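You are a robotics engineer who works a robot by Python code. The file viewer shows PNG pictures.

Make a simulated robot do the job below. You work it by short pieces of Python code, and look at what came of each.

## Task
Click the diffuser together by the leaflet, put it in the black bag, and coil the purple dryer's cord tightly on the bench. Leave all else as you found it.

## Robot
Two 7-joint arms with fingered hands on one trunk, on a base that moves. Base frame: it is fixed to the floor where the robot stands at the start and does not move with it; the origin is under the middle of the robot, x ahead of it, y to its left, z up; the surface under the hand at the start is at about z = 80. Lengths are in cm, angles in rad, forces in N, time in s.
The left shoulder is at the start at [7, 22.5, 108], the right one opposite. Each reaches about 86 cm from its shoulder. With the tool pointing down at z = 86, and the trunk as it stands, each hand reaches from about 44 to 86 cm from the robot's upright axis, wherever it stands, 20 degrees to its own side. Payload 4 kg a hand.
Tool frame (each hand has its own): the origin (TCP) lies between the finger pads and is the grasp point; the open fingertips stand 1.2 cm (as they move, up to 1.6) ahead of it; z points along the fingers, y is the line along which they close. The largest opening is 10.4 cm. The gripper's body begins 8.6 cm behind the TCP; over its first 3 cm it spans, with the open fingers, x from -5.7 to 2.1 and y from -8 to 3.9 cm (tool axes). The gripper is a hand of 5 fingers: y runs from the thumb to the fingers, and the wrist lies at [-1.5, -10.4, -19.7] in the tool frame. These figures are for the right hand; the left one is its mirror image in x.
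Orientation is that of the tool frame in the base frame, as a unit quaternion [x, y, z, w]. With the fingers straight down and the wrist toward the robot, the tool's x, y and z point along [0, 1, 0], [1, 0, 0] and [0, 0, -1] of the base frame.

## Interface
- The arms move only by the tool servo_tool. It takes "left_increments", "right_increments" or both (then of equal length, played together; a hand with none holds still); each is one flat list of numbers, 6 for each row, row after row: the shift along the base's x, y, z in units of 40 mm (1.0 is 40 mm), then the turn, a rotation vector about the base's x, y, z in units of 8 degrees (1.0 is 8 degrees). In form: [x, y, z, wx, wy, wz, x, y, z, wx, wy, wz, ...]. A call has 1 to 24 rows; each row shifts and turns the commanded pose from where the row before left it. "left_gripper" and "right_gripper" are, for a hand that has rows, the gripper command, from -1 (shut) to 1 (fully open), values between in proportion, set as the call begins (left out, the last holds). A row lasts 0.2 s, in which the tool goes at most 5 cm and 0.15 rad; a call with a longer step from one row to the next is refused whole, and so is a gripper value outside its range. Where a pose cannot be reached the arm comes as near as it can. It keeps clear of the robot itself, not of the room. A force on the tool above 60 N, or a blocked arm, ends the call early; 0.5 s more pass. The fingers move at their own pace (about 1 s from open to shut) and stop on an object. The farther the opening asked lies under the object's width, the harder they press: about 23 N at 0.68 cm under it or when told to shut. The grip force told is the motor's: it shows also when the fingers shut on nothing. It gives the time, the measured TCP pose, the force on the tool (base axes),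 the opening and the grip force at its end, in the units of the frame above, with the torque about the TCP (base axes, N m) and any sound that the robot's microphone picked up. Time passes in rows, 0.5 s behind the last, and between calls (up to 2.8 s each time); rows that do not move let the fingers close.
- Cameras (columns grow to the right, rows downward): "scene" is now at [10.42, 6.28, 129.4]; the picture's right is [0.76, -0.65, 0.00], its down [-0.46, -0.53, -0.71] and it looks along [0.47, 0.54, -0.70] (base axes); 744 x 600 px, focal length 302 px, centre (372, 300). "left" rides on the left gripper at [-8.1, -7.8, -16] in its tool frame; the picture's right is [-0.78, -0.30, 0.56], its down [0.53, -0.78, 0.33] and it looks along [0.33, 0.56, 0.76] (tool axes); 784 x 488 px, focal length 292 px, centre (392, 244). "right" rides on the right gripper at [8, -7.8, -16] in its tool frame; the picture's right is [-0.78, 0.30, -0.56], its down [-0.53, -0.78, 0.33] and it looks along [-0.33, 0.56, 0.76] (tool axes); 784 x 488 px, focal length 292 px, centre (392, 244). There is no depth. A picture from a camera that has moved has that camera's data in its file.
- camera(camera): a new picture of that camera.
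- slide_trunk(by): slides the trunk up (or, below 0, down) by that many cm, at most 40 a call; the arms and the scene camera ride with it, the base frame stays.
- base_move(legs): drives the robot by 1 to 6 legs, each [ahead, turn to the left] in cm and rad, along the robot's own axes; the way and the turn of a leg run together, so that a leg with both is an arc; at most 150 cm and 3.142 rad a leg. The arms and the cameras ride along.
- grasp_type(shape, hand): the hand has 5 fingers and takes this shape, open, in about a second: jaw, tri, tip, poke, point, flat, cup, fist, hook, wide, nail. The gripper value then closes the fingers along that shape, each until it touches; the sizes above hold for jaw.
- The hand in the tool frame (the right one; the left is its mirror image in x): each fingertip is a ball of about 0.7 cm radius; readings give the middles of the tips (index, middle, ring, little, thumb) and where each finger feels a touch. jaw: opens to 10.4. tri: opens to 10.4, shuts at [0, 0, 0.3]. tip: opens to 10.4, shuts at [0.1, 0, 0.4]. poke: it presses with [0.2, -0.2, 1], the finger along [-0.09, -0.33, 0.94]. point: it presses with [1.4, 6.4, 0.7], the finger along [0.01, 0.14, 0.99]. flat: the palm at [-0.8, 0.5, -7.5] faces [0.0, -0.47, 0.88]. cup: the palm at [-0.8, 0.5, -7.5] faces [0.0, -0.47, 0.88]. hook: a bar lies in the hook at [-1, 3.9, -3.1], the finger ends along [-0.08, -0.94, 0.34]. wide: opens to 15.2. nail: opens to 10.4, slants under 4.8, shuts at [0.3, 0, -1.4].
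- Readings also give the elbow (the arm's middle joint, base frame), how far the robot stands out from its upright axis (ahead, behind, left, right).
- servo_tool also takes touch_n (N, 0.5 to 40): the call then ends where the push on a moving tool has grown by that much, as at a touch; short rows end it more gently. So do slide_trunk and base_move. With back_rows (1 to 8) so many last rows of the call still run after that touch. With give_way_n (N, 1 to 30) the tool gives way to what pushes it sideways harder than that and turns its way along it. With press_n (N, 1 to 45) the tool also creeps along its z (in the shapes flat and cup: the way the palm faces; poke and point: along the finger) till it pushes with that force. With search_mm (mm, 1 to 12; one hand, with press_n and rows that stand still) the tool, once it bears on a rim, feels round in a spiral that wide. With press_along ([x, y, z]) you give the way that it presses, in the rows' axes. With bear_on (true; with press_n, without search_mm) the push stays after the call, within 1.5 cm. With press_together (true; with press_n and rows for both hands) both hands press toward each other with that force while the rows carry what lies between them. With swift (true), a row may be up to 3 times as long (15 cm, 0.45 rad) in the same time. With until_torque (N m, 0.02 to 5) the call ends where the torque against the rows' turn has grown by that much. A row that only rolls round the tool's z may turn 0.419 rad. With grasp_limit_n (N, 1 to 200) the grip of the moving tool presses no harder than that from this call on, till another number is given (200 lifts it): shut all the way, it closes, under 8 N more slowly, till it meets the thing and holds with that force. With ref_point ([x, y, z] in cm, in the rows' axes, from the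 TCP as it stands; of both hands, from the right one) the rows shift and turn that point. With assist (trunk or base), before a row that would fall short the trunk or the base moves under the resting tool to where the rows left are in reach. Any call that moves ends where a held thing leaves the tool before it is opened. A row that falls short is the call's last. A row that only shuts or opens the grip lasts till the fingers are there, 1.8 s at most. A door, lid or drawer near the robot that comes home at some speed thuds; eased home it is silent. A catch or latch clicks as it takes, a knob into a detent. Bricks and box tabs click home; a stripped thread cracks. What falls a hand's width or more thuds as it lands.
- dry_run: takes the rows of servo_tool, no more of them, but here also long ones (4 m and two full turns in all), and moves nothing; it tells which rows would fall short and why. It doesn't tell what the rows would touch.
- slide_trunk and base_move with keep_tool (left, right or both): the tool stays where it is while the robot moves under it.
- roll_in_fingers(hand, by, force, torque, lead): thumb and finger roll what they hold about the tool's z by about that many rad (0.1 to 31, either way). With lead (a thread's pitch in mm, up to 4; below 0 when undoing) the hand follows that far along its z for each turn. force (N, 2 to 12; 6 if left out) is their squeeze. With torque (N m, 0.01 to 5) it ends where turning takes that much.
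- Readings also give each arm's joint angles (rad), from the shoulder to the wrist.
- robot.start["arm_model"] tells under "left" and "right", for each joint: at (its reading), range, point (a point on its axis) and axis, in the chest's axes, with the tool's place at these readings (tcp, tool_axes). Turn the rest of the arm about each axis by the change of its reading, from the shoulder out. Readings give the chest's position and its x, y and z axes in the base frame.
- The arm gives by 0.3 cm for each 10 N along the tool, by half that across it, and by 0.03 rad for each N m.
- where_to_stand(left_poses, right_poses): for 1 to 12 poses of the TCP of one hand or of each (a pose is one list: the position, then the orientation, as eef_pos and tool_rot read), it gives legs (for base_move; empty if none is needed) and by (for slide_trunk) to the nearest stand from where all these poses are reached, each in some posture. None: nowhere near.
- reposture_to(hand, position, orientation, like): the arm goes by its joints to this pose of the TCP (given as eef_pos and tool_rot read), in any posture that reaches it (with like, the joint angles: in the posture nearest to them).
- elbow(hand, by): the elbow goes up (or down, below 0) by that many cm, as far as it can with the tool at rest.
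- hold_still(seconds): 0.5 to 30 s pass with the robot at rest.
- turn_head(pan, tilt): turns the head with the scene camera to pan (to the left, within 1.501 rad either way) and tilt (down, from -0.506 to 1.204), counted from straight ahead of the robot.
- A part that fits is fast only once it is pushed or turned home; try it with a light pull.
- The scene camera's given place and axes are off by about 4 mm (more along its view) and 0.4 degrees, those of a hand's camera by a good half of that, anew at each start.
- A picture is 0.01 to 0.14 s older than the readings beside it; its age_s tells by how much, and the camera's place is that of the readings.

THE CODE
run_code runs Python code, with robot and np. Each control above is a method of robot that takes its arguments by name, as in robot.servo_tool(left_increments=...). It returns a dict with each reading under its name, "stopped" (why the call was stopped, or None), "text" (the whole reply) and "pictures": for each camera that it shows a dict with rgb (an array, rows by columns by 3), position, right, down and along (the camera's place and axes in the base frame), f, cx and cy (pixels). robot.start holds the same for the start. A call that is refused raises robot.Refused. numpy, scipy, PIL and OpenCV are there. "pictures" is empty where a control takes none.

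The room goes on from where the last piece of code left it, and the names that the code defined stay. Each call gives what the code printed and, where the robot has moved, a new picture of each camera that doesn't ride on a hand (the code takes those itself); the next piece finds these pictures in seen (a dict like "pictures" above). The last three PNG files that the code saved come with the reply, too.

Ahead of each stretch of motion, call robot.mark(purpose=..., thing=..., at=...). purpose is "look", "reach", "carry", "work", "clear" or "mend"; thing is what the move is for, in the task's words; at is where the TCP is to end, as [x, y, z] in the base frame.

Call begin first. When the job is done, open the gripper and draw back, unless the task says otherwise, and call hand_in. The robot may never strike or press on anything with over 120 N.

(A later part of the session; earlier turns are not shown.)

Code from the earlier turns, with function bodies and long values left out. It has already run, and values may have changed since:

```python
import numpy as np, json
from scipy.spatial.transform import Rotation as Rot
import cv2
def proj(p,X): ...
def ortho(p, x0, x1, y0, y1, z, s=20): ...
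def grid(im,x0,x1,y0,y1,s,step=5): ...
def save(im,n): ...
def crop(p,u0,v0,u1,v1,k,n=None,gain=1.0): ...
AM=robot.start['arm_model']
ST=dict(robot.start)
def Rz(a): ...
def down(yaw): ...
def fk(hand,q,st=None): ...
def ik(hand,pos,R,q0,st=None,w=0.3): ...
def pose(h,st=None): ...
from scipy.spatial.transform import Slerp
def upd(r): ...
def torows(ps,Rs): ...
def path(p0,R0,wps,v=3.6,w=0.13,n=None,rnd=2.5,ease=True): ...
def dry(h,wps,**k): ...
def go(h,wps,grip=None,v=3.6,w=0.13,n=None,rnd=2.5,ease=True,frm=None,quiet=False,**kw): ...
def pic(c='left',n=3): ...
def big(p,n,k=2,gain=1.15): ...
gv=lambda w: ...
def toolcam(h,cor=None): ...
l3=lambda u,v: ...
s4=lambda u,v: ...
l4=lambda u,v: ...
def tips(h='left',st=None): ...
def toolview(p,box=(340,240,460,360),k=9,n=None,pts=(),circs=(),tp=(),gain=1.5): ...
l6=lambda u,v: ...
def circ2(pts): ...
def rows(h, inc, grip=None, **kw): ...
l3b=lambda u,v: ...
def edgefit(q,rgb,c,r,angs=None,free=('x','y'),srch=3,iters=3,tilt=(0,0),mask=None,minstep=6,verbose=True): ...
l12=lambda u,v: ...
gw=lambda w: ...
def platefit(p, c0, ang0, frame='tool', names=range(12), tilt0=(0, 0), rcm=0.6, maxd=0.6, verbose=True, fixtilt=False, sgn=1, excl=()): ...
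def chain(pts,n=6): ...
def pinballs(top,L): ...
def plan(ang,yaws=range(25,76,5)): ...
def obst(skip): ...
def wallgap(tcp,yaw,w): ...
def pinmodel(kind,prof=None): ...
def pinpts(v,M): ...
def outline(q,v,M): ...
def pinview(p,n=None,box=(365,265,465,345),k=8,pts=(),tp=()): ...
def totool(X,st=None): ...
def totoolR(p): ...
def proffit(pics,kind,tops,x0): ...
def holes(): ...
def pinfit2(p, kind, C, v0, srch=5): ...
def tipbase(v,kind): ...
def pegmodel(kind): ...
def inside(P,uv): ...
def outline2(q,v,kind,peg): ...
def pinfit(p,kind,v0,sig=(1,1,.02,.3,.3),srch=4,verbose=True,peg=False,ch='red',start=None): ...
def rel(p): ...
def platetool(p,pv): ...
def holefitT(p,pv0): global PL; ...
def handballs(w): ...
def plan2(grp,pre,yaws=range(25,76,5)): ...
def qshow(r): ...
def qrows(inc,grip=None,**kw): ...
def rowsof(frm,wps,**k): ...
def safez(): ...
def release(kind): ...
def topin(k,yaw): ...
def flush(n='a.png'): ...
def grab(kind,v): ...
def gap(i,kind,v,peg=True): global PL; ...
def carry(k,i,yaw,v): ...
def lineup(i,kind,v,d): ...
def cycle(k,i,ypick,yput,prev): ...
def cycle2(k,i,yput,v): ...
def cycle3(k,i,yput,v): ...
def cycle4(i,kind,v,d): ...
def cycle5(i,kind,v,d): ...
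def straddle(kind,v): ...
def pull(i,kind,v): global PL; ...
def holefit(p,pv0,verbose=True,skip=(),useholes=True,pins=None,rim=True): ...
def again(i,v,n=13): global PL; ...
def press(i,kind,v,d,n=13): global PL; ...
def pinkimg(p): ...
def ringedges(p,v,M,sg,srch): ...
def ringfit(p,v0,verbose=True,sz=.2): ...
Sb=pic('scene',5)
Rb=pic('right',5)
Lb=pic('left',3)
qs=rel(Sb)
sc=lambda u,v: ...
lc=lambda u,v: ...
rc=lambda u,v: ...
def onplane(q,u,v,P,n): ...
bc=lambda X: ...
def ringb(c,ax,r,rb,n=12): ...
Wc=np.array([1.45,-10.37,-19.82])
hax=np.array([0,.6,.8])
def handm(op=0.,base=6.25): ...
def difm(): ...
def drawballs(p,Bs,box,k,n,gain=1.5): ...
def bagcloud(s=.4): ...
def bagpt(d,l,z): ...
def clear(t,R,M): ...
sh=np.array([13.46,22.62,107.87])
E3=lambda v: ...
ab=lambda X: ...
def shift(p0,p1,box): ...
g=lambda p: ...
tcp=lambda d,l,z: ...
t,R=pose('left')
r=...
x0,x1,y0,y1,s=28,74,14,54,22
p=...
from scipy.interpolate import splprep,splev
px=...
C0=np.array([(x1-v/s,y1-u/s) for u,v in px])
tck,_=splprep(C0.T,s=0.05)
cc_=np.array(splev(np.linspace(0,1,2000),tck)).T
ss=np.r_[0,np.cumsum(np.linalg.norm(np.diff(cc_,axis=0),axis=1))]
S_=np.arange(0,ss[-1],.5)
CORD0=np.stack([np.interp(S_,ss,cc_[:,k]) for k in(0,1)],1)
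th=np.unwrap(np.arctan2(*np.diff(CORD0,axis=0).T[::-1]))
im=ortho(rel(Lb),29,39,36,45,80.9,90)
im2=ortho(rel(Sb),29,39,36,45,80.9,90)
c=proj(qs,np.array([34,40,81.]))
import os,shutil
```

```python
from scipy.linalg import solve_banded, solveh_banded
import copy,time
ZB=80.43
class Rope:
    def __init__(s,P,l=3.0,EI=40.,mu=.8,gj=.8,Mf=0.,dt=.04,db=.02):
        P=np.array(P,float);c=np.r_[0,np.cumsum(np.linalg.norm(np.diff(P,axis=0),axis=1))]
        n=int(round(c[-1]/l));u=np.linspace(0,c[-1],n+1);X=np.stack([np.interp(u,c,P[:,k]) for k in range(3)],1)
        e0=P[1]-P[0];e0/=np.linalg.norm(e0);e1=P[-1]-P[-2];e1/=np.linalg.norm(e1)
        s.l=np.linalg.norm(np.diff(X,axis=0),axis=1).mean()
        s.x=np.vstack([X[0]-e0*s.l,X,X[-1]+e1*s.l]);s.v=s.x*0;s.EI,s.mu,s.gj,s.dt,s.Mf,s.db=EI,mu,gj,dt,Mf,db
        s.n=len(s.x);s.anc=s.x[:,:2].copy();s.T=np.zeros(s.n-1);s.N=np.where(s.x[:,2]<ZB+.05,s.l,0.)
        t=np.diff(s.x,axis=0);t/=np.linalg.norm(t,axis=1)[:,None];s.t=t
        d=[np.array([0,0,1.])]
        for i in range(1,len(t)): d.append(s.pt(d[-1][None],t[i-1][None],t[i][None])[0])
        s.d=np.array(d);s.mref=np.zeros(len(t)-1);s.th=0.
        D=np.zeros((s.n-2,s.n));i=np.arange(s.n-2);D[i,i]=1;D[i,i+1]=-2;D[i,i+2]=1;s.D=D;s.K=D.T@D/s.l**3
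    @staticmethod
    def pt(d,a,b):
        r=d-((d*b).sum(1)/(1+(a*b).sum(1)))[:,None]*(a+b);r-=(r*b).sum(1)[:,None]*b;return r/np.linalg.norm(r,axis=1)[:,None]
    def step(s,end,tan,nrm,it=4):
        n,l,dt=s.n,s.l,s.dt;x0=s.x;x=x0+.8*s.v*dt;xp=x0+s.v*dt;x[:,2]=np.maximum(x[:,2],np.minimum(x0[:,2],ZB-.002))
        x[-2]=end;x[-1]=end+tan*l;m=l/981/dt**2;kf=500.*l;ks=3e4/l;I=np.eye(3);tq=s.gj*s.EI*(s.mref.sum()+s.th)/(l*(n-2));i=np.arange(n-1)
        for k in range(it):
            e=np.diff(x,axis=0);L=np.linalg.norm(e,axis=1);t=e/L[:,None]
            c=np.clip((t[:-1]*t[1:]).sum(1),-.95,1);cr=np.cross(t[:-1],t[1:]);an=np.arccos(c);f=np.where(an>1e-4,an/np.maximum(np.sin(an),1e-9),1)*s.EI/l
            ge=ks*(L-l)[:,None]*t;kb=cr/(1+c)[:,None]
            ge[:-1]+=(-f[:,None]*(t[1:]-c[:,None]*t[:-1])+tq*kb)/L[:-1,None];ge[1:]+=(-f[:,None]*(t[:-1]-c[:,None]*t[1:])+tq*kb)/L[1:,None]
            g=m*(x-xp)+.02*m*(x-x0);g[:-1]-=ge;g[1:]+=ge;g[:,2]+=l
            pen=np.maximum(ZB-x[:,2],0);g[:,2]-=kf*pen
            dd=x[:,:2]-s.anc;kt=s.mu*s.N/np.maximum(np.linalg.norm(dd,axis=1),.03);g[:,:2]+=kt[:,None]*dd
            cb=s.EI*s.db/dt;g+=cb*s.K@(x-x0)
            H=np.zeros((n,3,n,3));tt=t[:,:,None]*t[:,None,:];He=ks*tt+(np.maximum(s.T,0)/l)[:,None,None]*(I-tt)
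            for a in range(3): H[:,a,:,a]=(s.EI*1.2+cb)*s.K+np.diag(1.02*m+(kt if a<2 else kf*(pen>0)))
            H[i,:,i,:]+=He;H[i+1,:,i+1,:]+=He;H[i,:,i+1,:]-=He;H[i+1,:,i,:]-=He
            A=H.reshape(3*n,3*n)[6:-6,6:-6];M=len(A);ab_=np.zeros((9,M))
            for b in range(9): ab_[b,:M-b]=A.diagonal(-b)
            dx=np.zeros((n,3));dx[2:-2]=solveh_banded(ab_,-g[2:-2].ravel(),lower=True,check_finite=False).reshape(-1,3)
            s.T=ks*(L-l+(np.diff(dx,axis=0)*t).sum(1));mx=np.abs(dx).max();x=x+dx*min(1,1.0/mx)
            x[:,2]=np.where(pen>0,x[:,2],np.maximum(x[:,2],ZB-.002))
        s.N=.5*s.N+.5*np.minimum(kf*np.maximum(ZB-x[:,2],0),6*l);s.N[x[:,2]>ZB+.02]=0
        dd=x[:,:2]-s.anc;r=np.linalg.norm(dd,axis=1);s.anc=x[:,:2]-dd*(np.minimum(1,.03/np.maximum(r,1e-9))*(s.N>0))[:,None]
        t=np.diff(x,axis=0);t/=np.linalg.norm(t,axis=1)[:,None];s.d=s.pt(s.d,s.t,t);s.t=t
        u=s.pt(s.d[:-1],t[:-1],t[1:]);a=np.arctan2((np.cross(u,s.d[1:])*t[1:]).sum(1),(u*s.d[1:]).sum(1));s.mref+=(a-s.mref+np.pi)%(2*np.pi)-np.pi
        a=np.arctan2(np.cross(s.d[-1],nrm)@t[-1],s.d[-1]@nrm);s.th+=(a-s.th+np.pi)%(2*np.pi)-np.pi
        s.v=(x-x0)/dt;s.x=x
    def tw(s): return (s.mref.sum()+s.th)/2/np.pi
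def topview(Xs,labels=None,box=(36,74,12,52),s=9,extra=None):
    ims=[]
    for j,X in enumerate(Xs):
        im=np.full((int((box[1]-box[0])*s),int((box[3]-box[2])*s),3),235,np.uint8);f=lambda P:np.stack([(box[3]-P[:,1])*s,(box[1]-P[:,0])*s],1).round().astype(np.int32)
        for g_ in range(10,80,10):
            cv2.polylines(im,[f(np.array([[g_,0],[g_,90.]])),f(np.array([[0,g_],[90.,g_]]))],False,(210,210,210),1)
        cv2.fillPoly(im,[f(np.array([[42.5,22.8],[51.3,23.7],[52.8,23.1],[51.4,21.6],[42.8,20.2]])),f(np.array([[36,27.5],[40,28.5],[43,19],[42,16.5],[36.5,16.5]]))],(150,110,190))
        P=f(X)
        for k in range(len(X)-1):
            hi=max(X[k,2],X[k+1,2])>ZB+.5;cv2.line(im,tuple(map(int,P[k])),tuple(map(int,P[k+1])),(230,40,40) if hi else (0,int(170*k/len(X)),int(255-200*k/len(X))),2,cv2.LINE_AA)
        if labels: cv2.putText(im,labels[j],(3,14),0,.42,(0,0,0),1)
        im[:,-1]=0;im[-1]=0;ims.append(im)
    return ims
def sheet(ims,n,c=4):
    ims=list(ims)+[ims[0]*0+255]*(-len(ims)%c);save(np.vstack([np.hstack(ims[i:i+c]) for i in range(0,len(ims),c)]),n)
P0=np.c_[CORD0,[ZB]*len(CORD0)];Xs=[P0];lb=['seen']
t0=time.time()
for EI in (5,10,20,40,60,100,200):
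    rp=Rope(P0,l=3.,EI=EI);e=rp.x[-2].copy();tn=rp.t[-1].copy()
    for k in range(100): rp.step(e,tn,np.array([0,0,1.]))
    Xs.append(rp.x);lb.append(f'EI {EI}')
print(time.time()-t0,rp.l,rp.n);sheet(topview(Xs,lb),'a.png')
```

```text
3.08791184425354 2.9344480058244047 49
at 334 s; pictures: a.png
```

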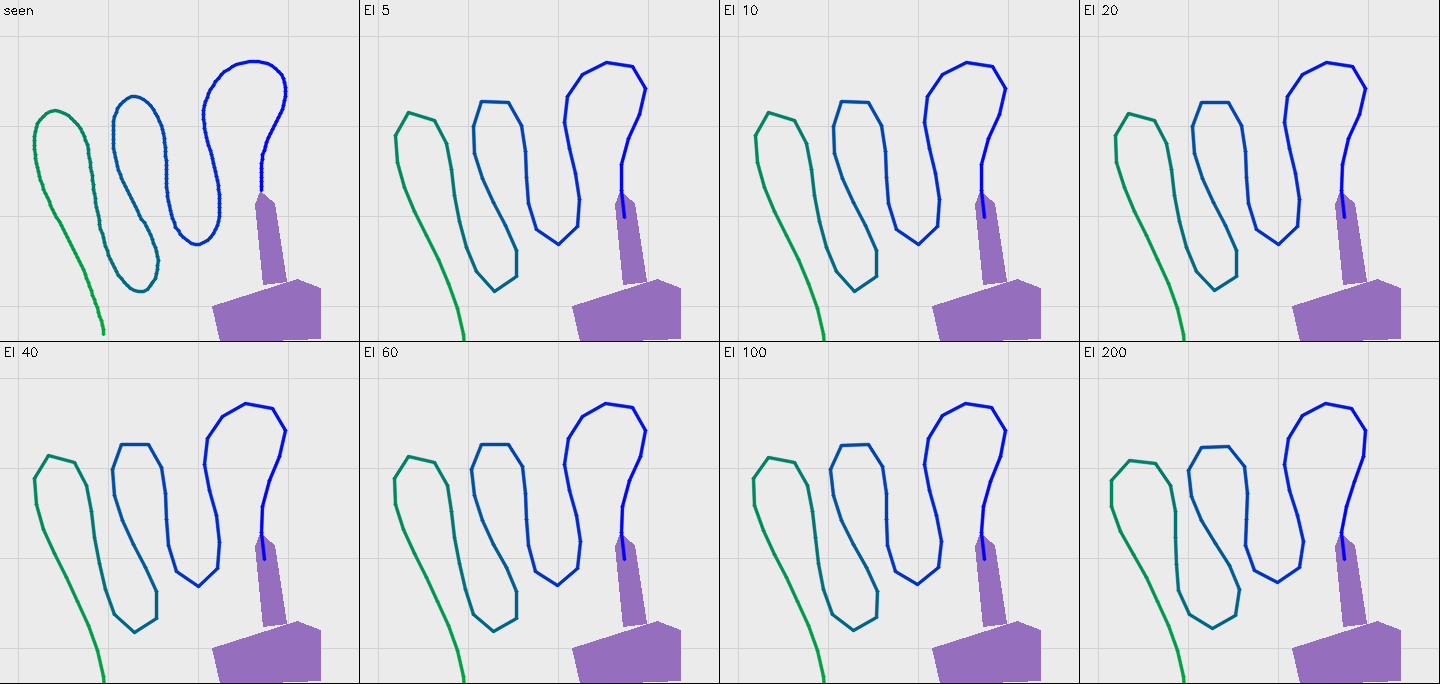

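```python
def runsim(rp,ps,Rs,T=.2,snap=None):
    # ps: cord end positions per row; Rs: plug frames (x = toward plug tip, z = its normal)
    k=int(round(T/rp.dt));out=[]
    for i in range(1,len(ps)):
        sl=Slerp([0,1],Rot.concatenate([Rs[i-1],Rs[i]]))((np.arange(k)+1)/k).as_matrix()
        for j in range(k): rp.step(ps[i-1]+(ps[i]-ps[i-1])*(j+1)/k,sl[j][:,0],sl[j][:,2])
        if snap and i%snap==0: out.append(rp.x.copy())
    return out
def lift(EI,mu,top,l=3.):
    rp=Rope(P0,l=l,EI=EI,mu=mu);e=rp.x[-2].copy();R0_=Rz(np.degrees(np.arctan2(rp.t[-1,1],rp.t[-1,0])));Ru=R0_*Rot.from_euler('y',-90,degrees=True)
    ps,Rs=path(e,R0_,[(e+[2,-1,12],None),(np.r_[top[:2],125.],Ru),(top,Ru)],v=3.,rnd=8)
    ps+=[ps[-1]]*8;Rs+=[Rs[-1]]*8
    sn=runsim(rp,ps,Rs,snap=6);return rp,Rs[-1],sn
t0=time.time();ims=[];LIFT={}
for EI in (10,30,80):
    rp,Ru,sn=lift(EI,.8,np.array([57,33,205.]));LIFT[EI]=(rp,Ru)
    ims+=topview(sn[2:]+[rp.x],[f'EI {EI} z {x[-2,2]:.0f}' for x in sn[2:]+[rp.x]],s=6)[-7:]
print(time.time()-t0,rp.tw());sheet(ims,'a.png',7)
```

```text
3.6353514194488525 0.3129197252944536
at 334 s; pictures: a.png
```

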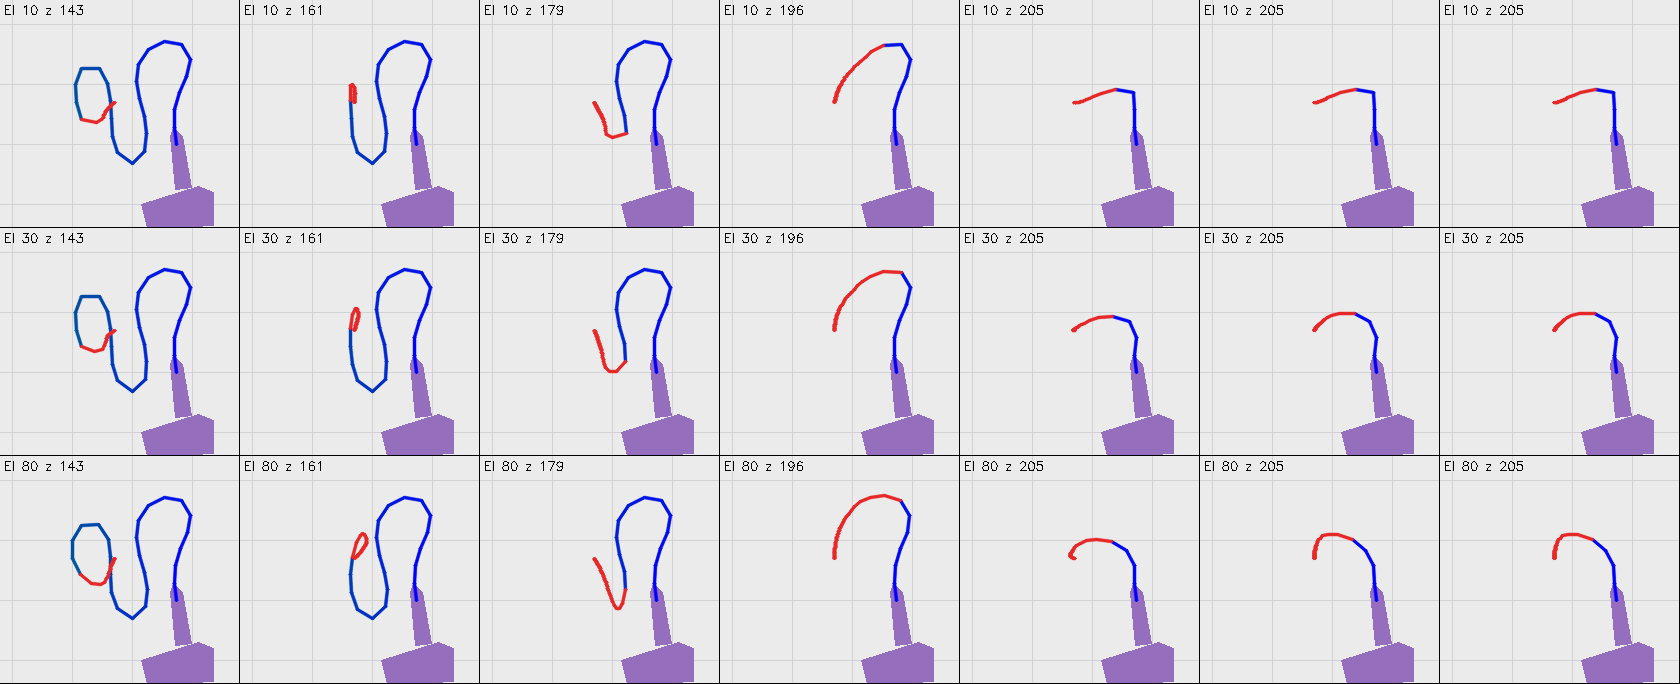

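```python
def helix(c,Rh,pitch,z0,z1,ph0,dz=1.0):
    z=np.arange(z0,z1-1e-6,-dz);ph=np.radians(ph0)+2*np.pi*(z0-z)/pitch;Rr=Rh(z) if callable(Rh) else Rh
    return np.stack([c[0]+Rr*np.cos(ph),c[1]+Rr*np.sin(ph),z],1)
t0=time.time();ims=[]
for EI in (10,30,80):
    for Rh,pitch in ((0,33),(3.5,30),(5.5,33),(7.5,33),(7.5,40)):
        rp=copy.deepcopy(LIFT[EI][0]);Ru=LIFT[EI][1];c=np.array([57,33.])-Rh*np.array([np.cos(1.1),np.sin(1.1)])
        H=helix(c,Rh,pitch,205,90,np.degrees(1.1),dz=1.2)
        runsim(rp,list(H),[Ru]*len(H));ims+=topview([rp.x],[f'EI {EI} Rh {Rh} p {pitch} tw {rp.tw():.1f}'],s=8)
print(time.time()-t0);sheet(ims,'a.png',5)
```

```text
31.34220790863037
at 334 s; pictures: a.png
```

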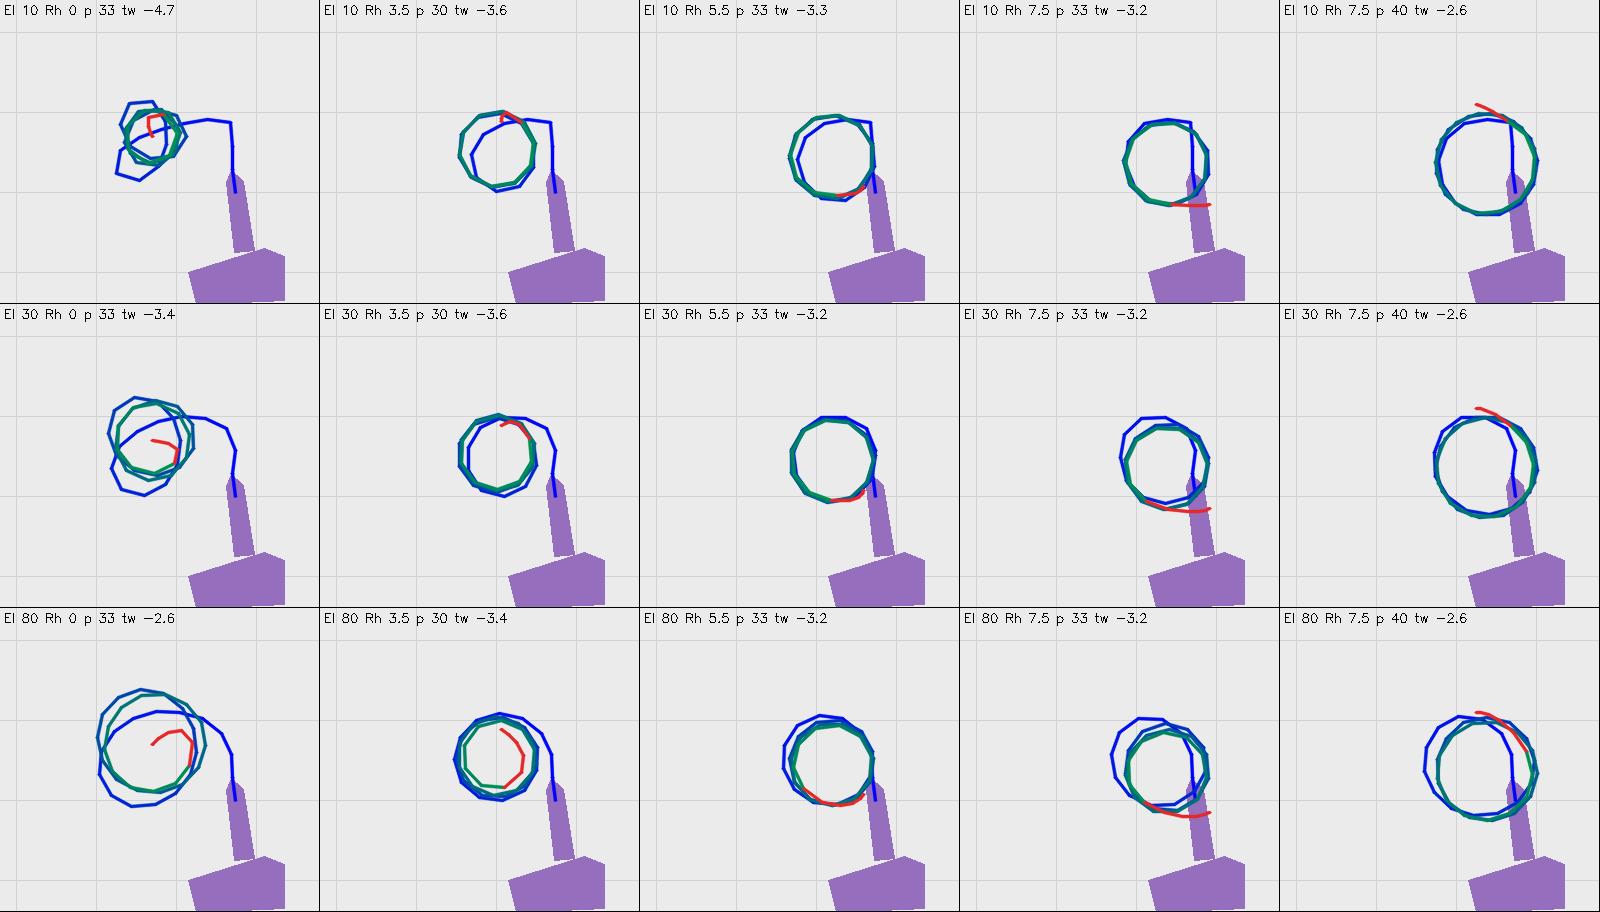

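```python
t,R=pose('left');print(ST['left_joint angles'])
Pg=np.array([34.1,40.25,81.45])
for yaw in (-79,101):
    wps=[((66,37,109.5),None),((50,39,104),None),(Pg+[0,0,9],down(yaw)),(Pg,down(yaw))]
    if yaw<0: wps[1]=((50,39,104),down(0))
    print(yaw,dry('left',wps))
def att(beta,el,roll=0):
    # hand axis at azimuth beta, elevation el; tool x as near straight down as may be (then rolled about the hand axis)
    R_=down(beta+53.13)*Rot.from_euler('y',-90,degrees=True)
    if R_.apply([1,0,0])[2]>0: R_=down(beta+53.13)*Rot.from_euler('y',90,degrees=True)
    a=np.array([np.cos(np.radians(beta)),np.sin(np.radians(beta)),0]);side=np.cross(a,[0,0,1])
    return Rot.from_rotvec(side*np.radians(el))*Rot.from_rotvec(a*np.radians(roll))*R_
Ra=att(0,0);print(Ra.apply([1,0,0]),Ra.apply(hax),(down(53.13).inv()*Ra).as_rotvec())
rng=np.random.default_rng(0);rg=np.array(AM['left']['range'])
def sols(pos,R_,st=None,n=30):
    out=[]
    for k in range(n):
        q,e=ik('left',pos,R_,rng.uniform(rg[:,0],rg[:,1]),st,w=.01)
        if e<.1: out.append((np.minimum(q-rg[:,0],rg[:,1]-q).min().round(2),q.round(2),fk('left',q,st)[2][3].round(0)))
    return sorted(out,key=lambda a:-a[0])
for s_ in sols(Pg,down(-79))[:10]: print(s_)
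```

```text
[1.955, 0.295, -1.857, 0.55, 1.222, -1.73, 1.529]
-79 every row is in reach
left fingertips at the last pose, as now bent (base frame): [[34.8, 33.0, 82.1], [36.5, 33.3, 82.0], [38.0, 33.6, 82.3], [39.5, 34.4, 84.3], [32.6, 47.8, 82.1]]
101 left hand would fall short: row 19, 20, 21, 22, 23, 24 (row 19: joint 4, 6 at its end (1 is at the shoulder); short by 0.8 cm and 0.0 rad; the last pose is in reach with the trunk moved by 5.0 cm; with assist the robot looks for a place from which the rows are in reach)
left fingertips at the last pose, as now bent (base frame): [[33.2, 47.7, 82.1], [31.5, 47.4, 82.0], [30.0, 47.1, 82.3], [28.5, 46.3, 84.3], [35.4, 33.0, 82.0]]
[-0.  0. -1.] [ 1. -0. -0.] [ 0.   -1.57  0.  ]
(np.float64(0.41), array([ 1.16,  1.93, -1.51,  2.1 , -0.92,  1.07,  1.65]), array([  5.,  54., 112.]))
(np.float64(0.41), array([ 1.22,  1.93, -1.55,  2.1 ,  2.2 , -1.08, -1.48]), array([  4.,  54., 111.]))
(np.float64(0.41), array([ 0.11,  2.14, -0.87,  2.1 , -0.32,  0.76,  1.12]), array([ 13.,  51., 124.]))
(np.float64(0.41), array([ 1.63,  1.95, -1.84,  2.1 , -1.06,  1.22,  1.76]), array([  3.,  54., 107.]))
(np.float64(0.41), array([-0.75,  1.  ,  0.86,  2.1 ,  1.85, -1.6 , -1.23]), array([ 3., 51., 95.]))
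(np.float64(0.4), array([ 2.15,  0.22,  2.16,  2.1 ,  1.15,  1.34, -0.17]), array([ 41.,  31., 124.]))
(np.float64(0.38), array([ 1.9 ,  0.08,  2.02,  2.1 ,  1.31,  1.63, -0.27]), array([ 45.,  27., 118.]))
(np.float64(0.37), array([-0.7 ,  0.97,  0.85,  2.1 , -1.31,  1.63,  1.93]), array([ 3., 51., 94.]))
(np.float64(0.3), array([ 2.36,  0.37,  2.26,  2.1 ,  0.96,  1.11, -0.03]), array([ 36.,  36., 128.]))
(np.float64(0.27), array([-0.57,  0.9 ,  0.81,  2.1 ,  1.78, -1.74, -1.19]), array([ 4., 49., 91.]))
at 334 s; pictures: scene
```

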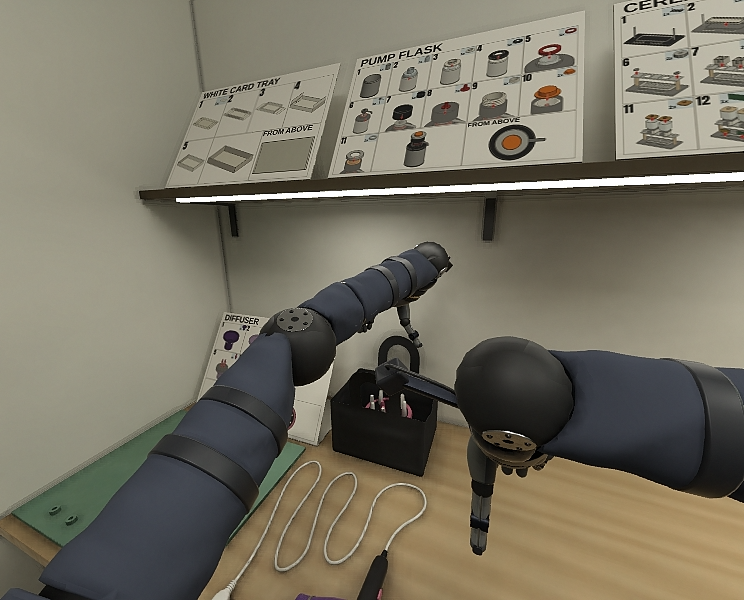

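```python
def attp(psi,th): return down(psi)*Rot.from_euler('y',-th,degrees=True)
def chainrun(h,wps,frm=None):
    p_,R_=pose(h);ps=[p_]+[np.array(w[0],float) for w in wps];Rs=[R_]+[w[1] for w in wps]
    return robot.dry_run(**{h+'_increments':torows(ps,Rs)})['text']
TU=36.5;dz=np.array([0,0,TU])
pre=[((66,37,109.5),down(55)),((50,39,104),down(-10)),(Pg+[0,0,9],down(-79)),(Pg,down(-79))]
up=[(np.array([43,39,133])-dz,attp(-45,25)),(np.array([52,36,152])-dz,attp(0,65)),(np.array([55,35,180])-dz,att(-20,5)),(np.array([56.5,35,208])-dz,att(0,25))]
dn=[(np.array([49.5,30,200])-dz,att(-5,20)),(np.array([54.5,25,192])-dz,att(-10,15)),(np.array([59.5,30,184])-dz,att(-15,10)),(np.array([49.5,30,168])-dz,att(-25,5)),(np.array([54.5,25,160])-dz,att(-30,0)),(np.array([59.5,30,152])-dz,att(-35,0)),(np.array([54.5,35,144])-dz,att(-35,0)),(np.array([49.5,30,136])-dz,att(-35,0)),(np.array([54.5,25,128])-dz,att(-35,0)),(np.array([59.5,30,120])-dz,att(-35,0)),(np.array([49.5,30,104])-dz,att(-35,0)),(np.array([54.5,35,92])-dz,attp(10,60)),(np.array([51,30,81.5])-dz,attp(20,0))]
print(chainrun('left',pre+up+dn))
st=dict(ST); st['chest position']=np.array(ST['chest position'])
for w in up+dn:
    s_=sols(w[0],w[1],n=12); print(w[0]+dz,np.linalg.norm(w[0]+w[1].apply(Wc)-sh).round(1),[x for x in s_ if x[1][5]<0][:1])
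```

```text
left hand would fall short: row 17, 18, 19, 20, 21 (row 17: joint 3, 5 at its end (1 is at the shoulder); short by 7.4 cm and 0.0 rad; another posture of the arm reaches the last pose; with assist the robot looks for a place from which the rows are in reach)
left fingertips at the last pose, as now bent (base frame): [[58.1, 32.1, 45.7], [57.5, 33.7, 45.6], [57.0, 35.2, 45.9], [55.9, 36.5, 47.9], [43.9, 27.6, 45.6]]
[ 43.  39. 133.] 42.6 [(np.float64(0.57), array([ 1.75,  1.68, -1.56,  1.82,  2.29, -1.44, -0.47]), array([ 12.,  56., 108.]))]
[ 52.  36. 152.] 45.1 [(np.float64(0.47), array([-0.38,  1.51,  0.89,  1.71,  2.39, -1.13,  0.57]), array([ 15.,  56., 107.]))]
[ 55.  35. 180.] 45.5 [(np.float64(0.76), array([-0.25,  1.81,  1.15,  1.69,  1.82, -0.74,  1.73]), array([ 17.,  54., 117.]))]
[ 56.5  35.  208. ] 60.2 [(np.float64(0.65), array([ 2.32,  0.42, -0.3 ,  0.84,  0.53, -1.11,  1.49]), array([ 35.,  35., 130.]))]
[ 49.5  30.  200. ] 51.1 [(np.float64(0.4), array([ 2.09,  0.34, -0.01,  1.43,  0.41, -1.61,  1.57]), array([ 40.,  33., 125.]))]
[ 54.5  25.  192. ] 46.6 [(np.float64(0.66), array([ 1.98,  0.73, -0.53,  1.64,  0.87, -1.35,  2.03]), array([ 36.,  44., 120.]))]
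[ 59.5  30.  184. ] 46.2 [(np.float64(0.69), array([ 1.65,  0.76, -0.25,  1.66,  0.97, -1.32,  1.81]), array([ 37.,  45., 112.]))]
[ 49.5  30.  168. ] 33.5 [(np.float64(0.34), array([ 0.72,  1.18,  0.38,  2.17,  1.46, -1.09,  1.88]), array([ 23.,  53., 100.]))]
[ 54.5  25.  160. ] 32.2 [(np.float64(0.29), array([ 2.49,  1.6 , -1.95,  2.22,  1.49, -0.47,  1.94]), array([ 15.,  56., 108.]))]
[ 59.5  30.  152. ] 38.3 [(np.float64(0.48), array([-0.42,  1.53,  0.64,  1.99,  2.38, -0.3 ,  0.84]), array([ 15.,  56., 107.]))]
[ 54.5  35.  144. ] 37.6 [(np.float64(0.49), array([-0.07,  0.87,  0.62,  2.02,  1.86, -0.88,  0.94]), array([14., 48., 87.]))]
[ 49.5  30.  136. ] 32.0 [(np.float64(0.29), array([-0.72,  0.97,  0.69,  2.22,  2.32, -0.42,  0.42]), array([ 3., 50., 94.]))]
[ 54.5  25.  128. ] 35.6 [(np.float64(0.42), array([-0.2 ,  1.45, -0.36,  2.09, -1.96, -0.41, -1.59]), array([ 14.,  55., 103.]))]
[ 59.5  30.  120. ] 45.8 [(np.float64(0.72), array([ 0.78,  1.33, -1.48,  1.68, -2.15, -0.67, -1.35]), array([ 21.,  54., 101.]))]
[ 49.5  30.  104. ] 51.8 [(np.float64(0.67), array([-0.25,  0.27,  0.4 ,  1.39,  2.09, -1.09, -0.34]), array([ 8., 32., 77.]))]
[54.5 35.  92. ] 58.9 [(np.float64(0.61), array([ 0.2 ,  0.21,  0.76,  0.93,  1.22, -1.34, -0.63]), array([21., 31., 77.]))]
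[51.  30.  81.5] 51.2 [(np.float64(1.1), array([ 0.19,  0.7 , -0.96,  1.41, -0.13, -0.81,  1.5 ]), array([20., 42., 82.]))]
at 334 s; pictures: scene
```

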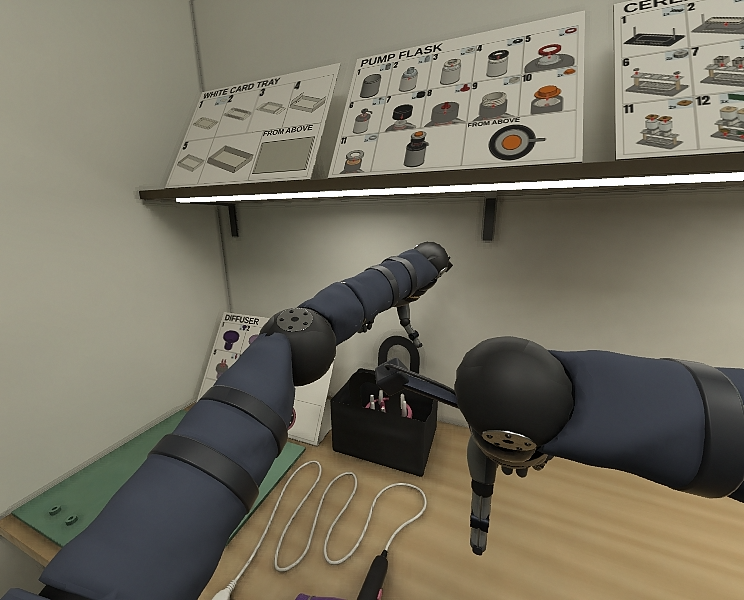

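```python
Pg=np.array([34.1,40.15,81.45])
robot.mark(purpose='reach',thing="plug of the purple dryer's cord",at=list(Pg))
r=upd(robot.grasp_type(shape='tip',hand='left'))
t,R=pose('left')
wps=[((69,36.5,109.3),None),((50,39,103),down(-10)),(Pg+[0.5,0,10],down(-79)),(Pg+[0,0,5],down(-79))]
r=go('left',wps,grip=gv(4.2),v=3.8,w=.135,rnd=5)
print(ST['left_joint angles'],ST['left_elbow'],ST['left_fingertips'])
p=pic('left'); Lp1=p; big(p,'a.png')
q=rel(p)
im=ortho(q,29,39,35.5,45,81.4,90);im2=ortho(rel(Lb),29,39,35.5,45,81.4,90);save(np.hstack([grid(im,29,39,35.5,45,90,1),grid(im2,29,39,35.5,45,90,1)]),'b.png')
```

```text
t=340.2 stop=None pos=[34.21, 40.45, 86.56] F=[0.1, -0.2, 0.0] M=[-0.02, 0.0, -0.03] w=4.3 gf=0.1 rpy [ -0.16  -0.45 -79.33]
   | left joints allow a turn about the tool's z of: [2.443, -1.222]
[2.178, 2.026, -2.019, 2.112, 2.023, -1.564, -1.187] [3.61, 52.93, 99.75] [[-0.1, 2.79, 0.41], [0.86, -0.48, -4.71], [2.49, -0.67, -5.58], [3.73, -0.8, -6.29], [0.06, -2.86, 0.31]]
at 340 s; pictures: scene, a.png, b.png
```

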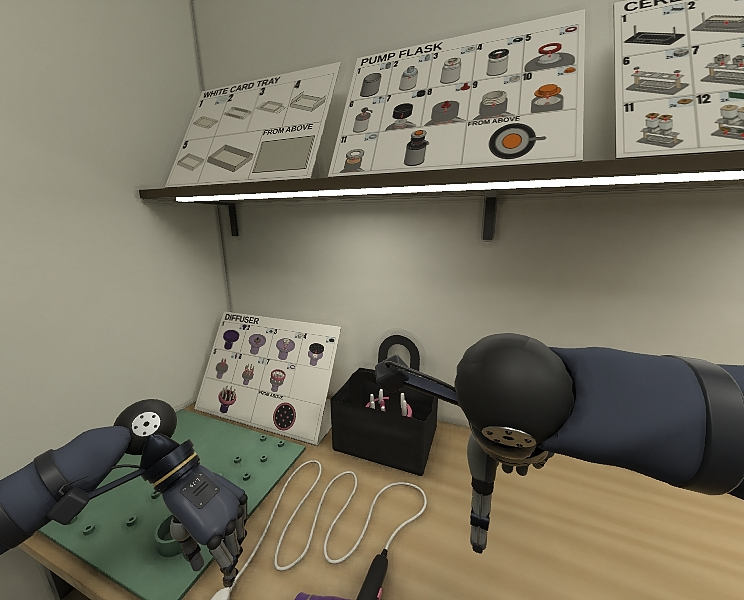

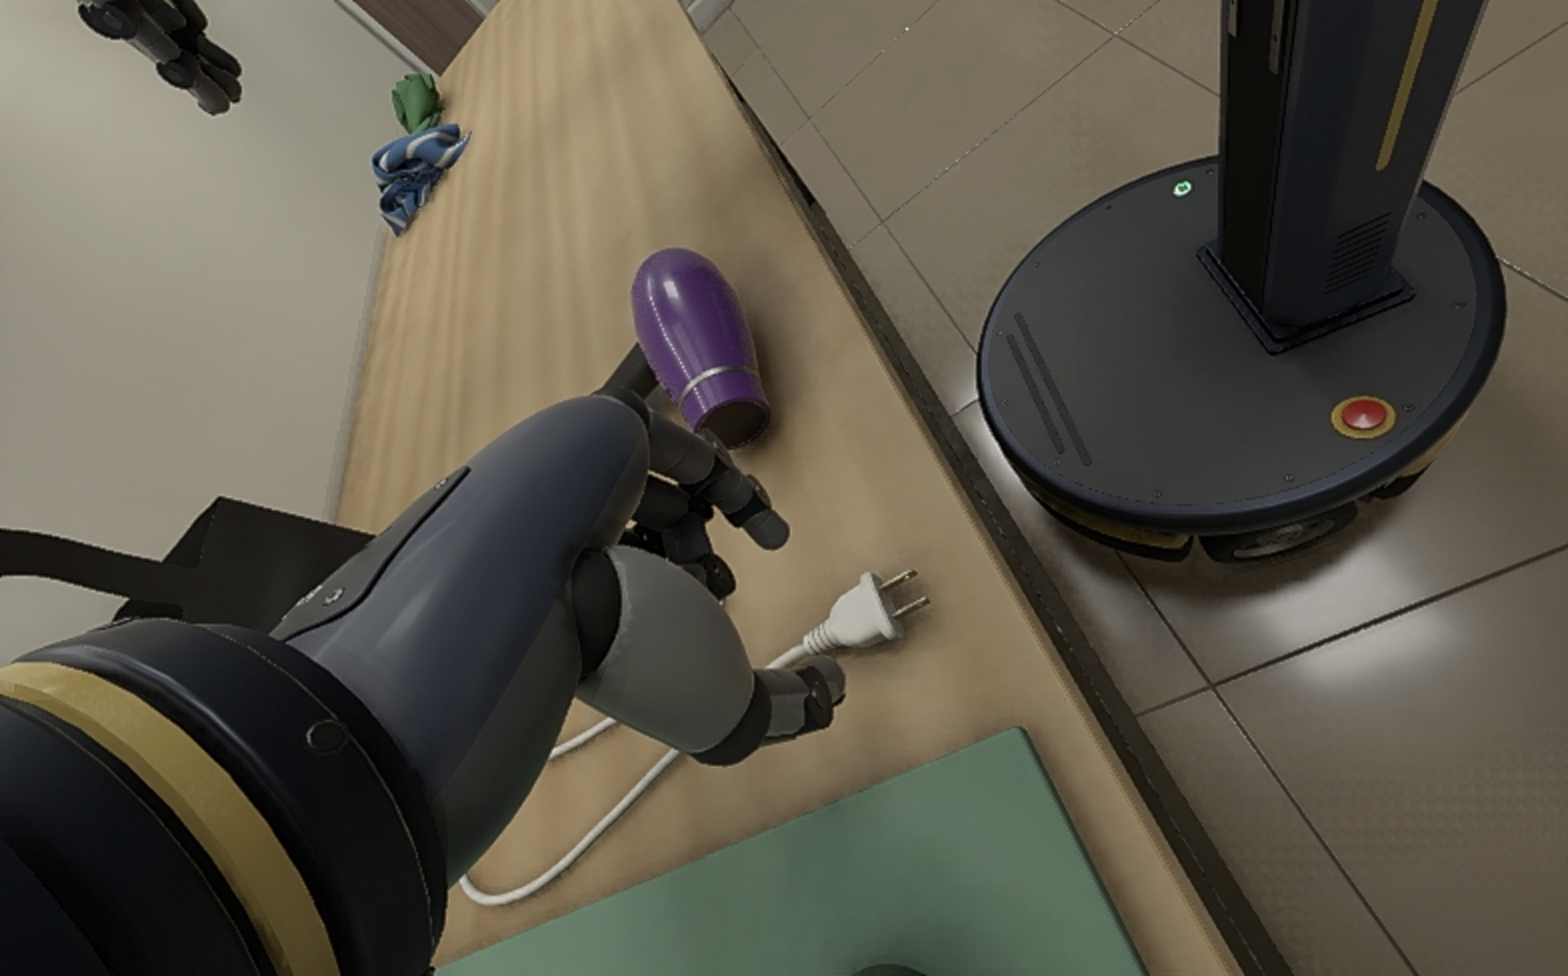

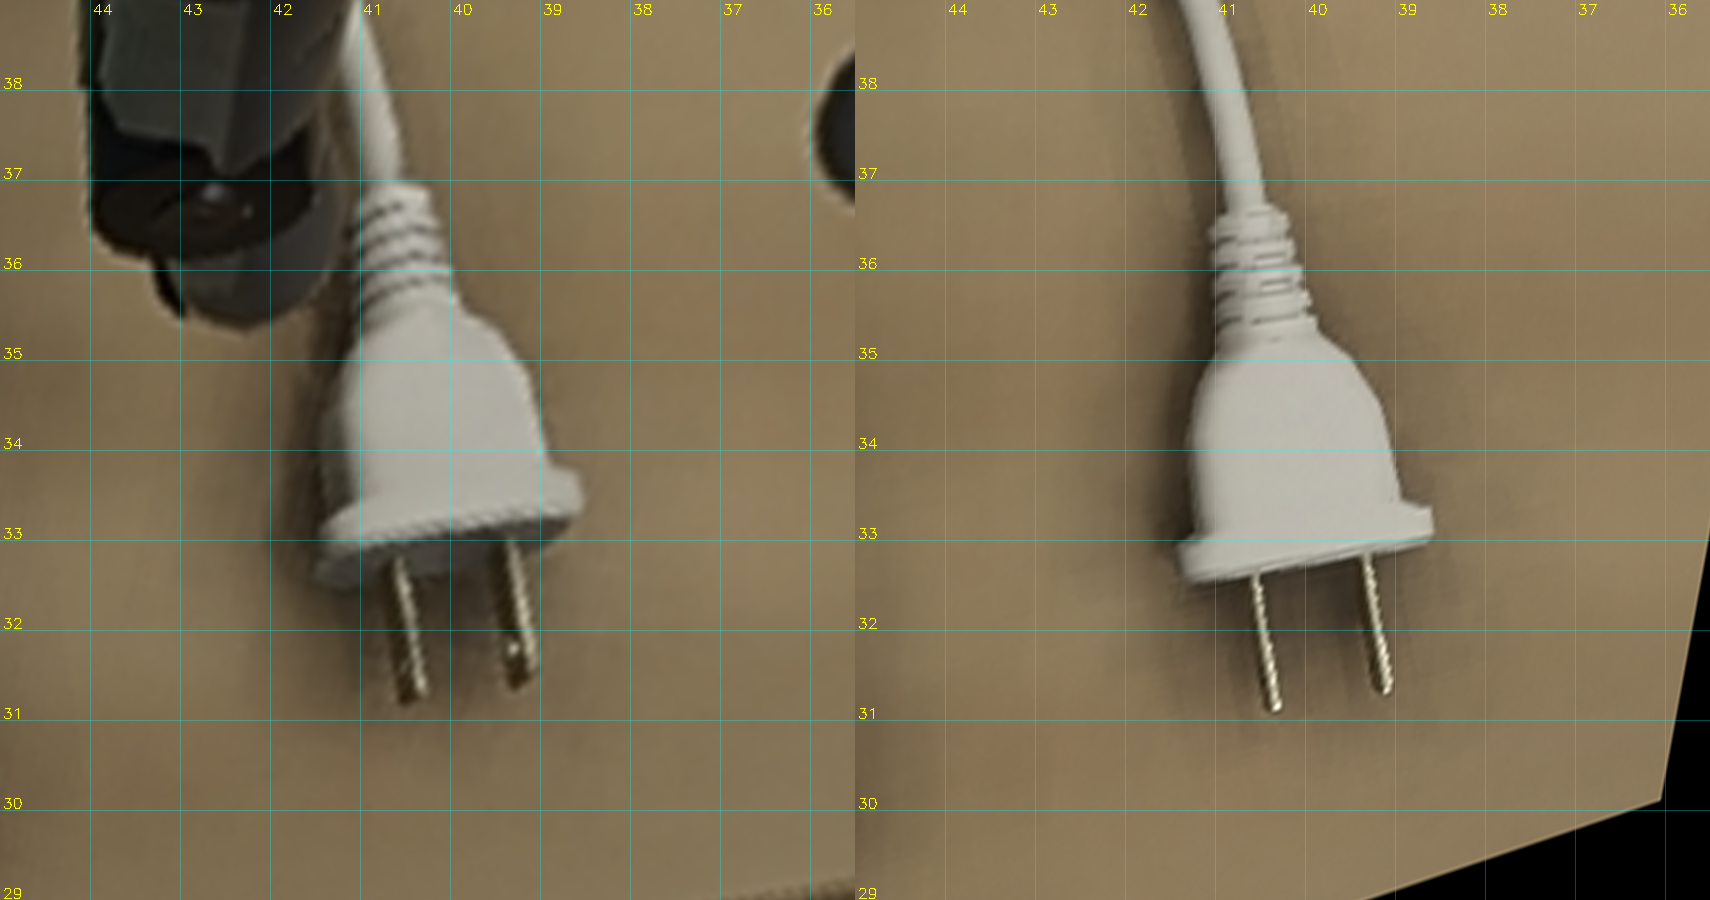

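```python
t,R=pose('left');Rg=down(-80.5)
tg=np.array([34.05,40.14,81.6])
rws=rowsof((t,R),[(tg+[0,0,1.2],Rg)],v=1.8)
r=qrows(rws,grip=gv(3.6))
t,R=pose('left');d=tg-t
r=qrows([list(d*[.6,.6,.45]),list(d*[.4,.4,.35]),list(d*[0,0,.2])],touch_n=2)
r=qrows([[0,0,0]]*4,grip=-1,grasp_limit_n=9)
print(r['left_fingertips'])
p=pic('left');Lp2=p;crop(p,320,250,460,370,8,'a.png',1.3)
```

```text
t=341.5 pos=[33.98, 40.01, 82.65] F=[-0.5, 0.2, 0.5] w=3.74 gf=0.1 []
t=342.5 pos=[34.01, 40.19, 81.69] F=[-0.2, -1.1, 0.6] w=3.74 gf=0.0 []
t=344.4 pos=[34.01, 40.2, 81.7] F=[0.07, -0.05, 0.13] w=2.43 gf=9.3 ['left_touch: [[-0.1, 1.3, 0.43], -, -, -, [-0.12, -1.33, 0.31]]']
[[-0.15, 1.81, 0.37], [0.81, -0.28, -5.58], [2.45, -0.63, -6.31], [3.57, -0.69, -6.88], [0.01, -1.82, 0.29]]
at 344 s; pictures: scene, a.png
```

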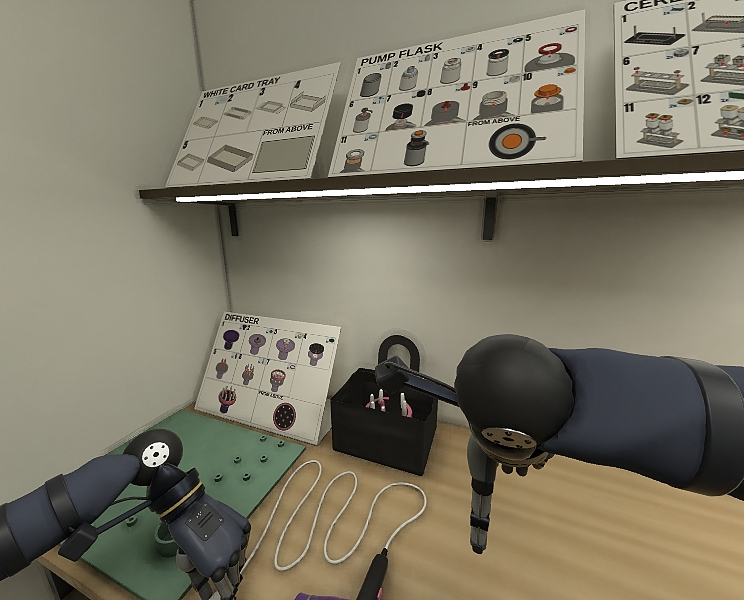

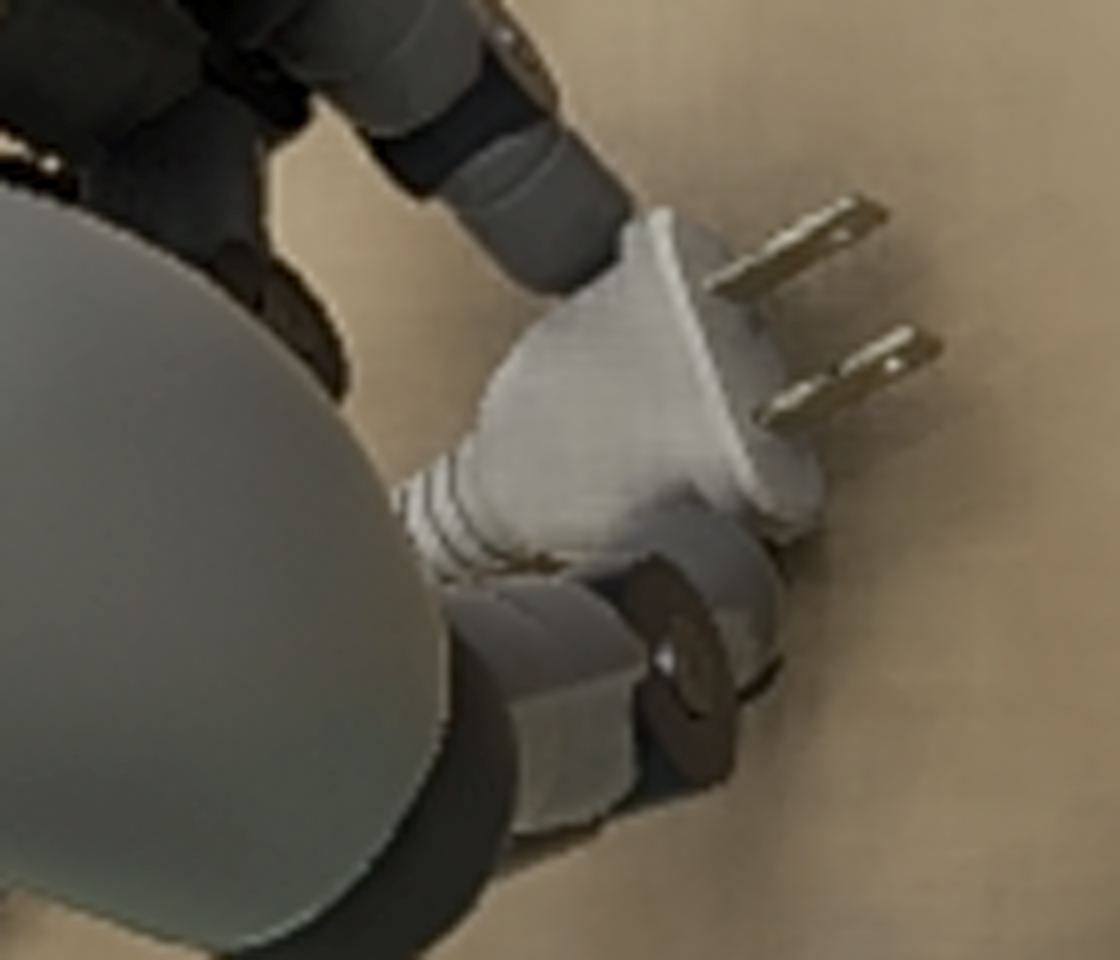

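```python
t,R=pose('left')
robot.mark(purpose='carry',thing="purple dryer's cord (lift by the plug)",at=list(t+[0,0,36]))
r=upd(robot.slide_trunk(by=36)); qshow(r); print(r['trunk travel left (down, up)'],r['chest position'],r['stopped'])
Lp3=pic('left');Rp3=pic('right');Sp3=pic('scene')
big(Rp3,'a.png'); crop(Lp3,280,210,500,410,5,'b.png',1.3)
```

```text
t=349.7 pos=[34.01, 40.07, 117.53] F=[0.7, 0.1, 0.2] w=2.42 gf=9.0 ['left_touch: [[0.0, 1.28, 0.4], -, -, -, [-0.08, -1.41, 0.27]]']
[-93.3, 0.7] [6.56, 0.01, 143.72] None
at 351 s; pictures: scene, a.png, b.png
```

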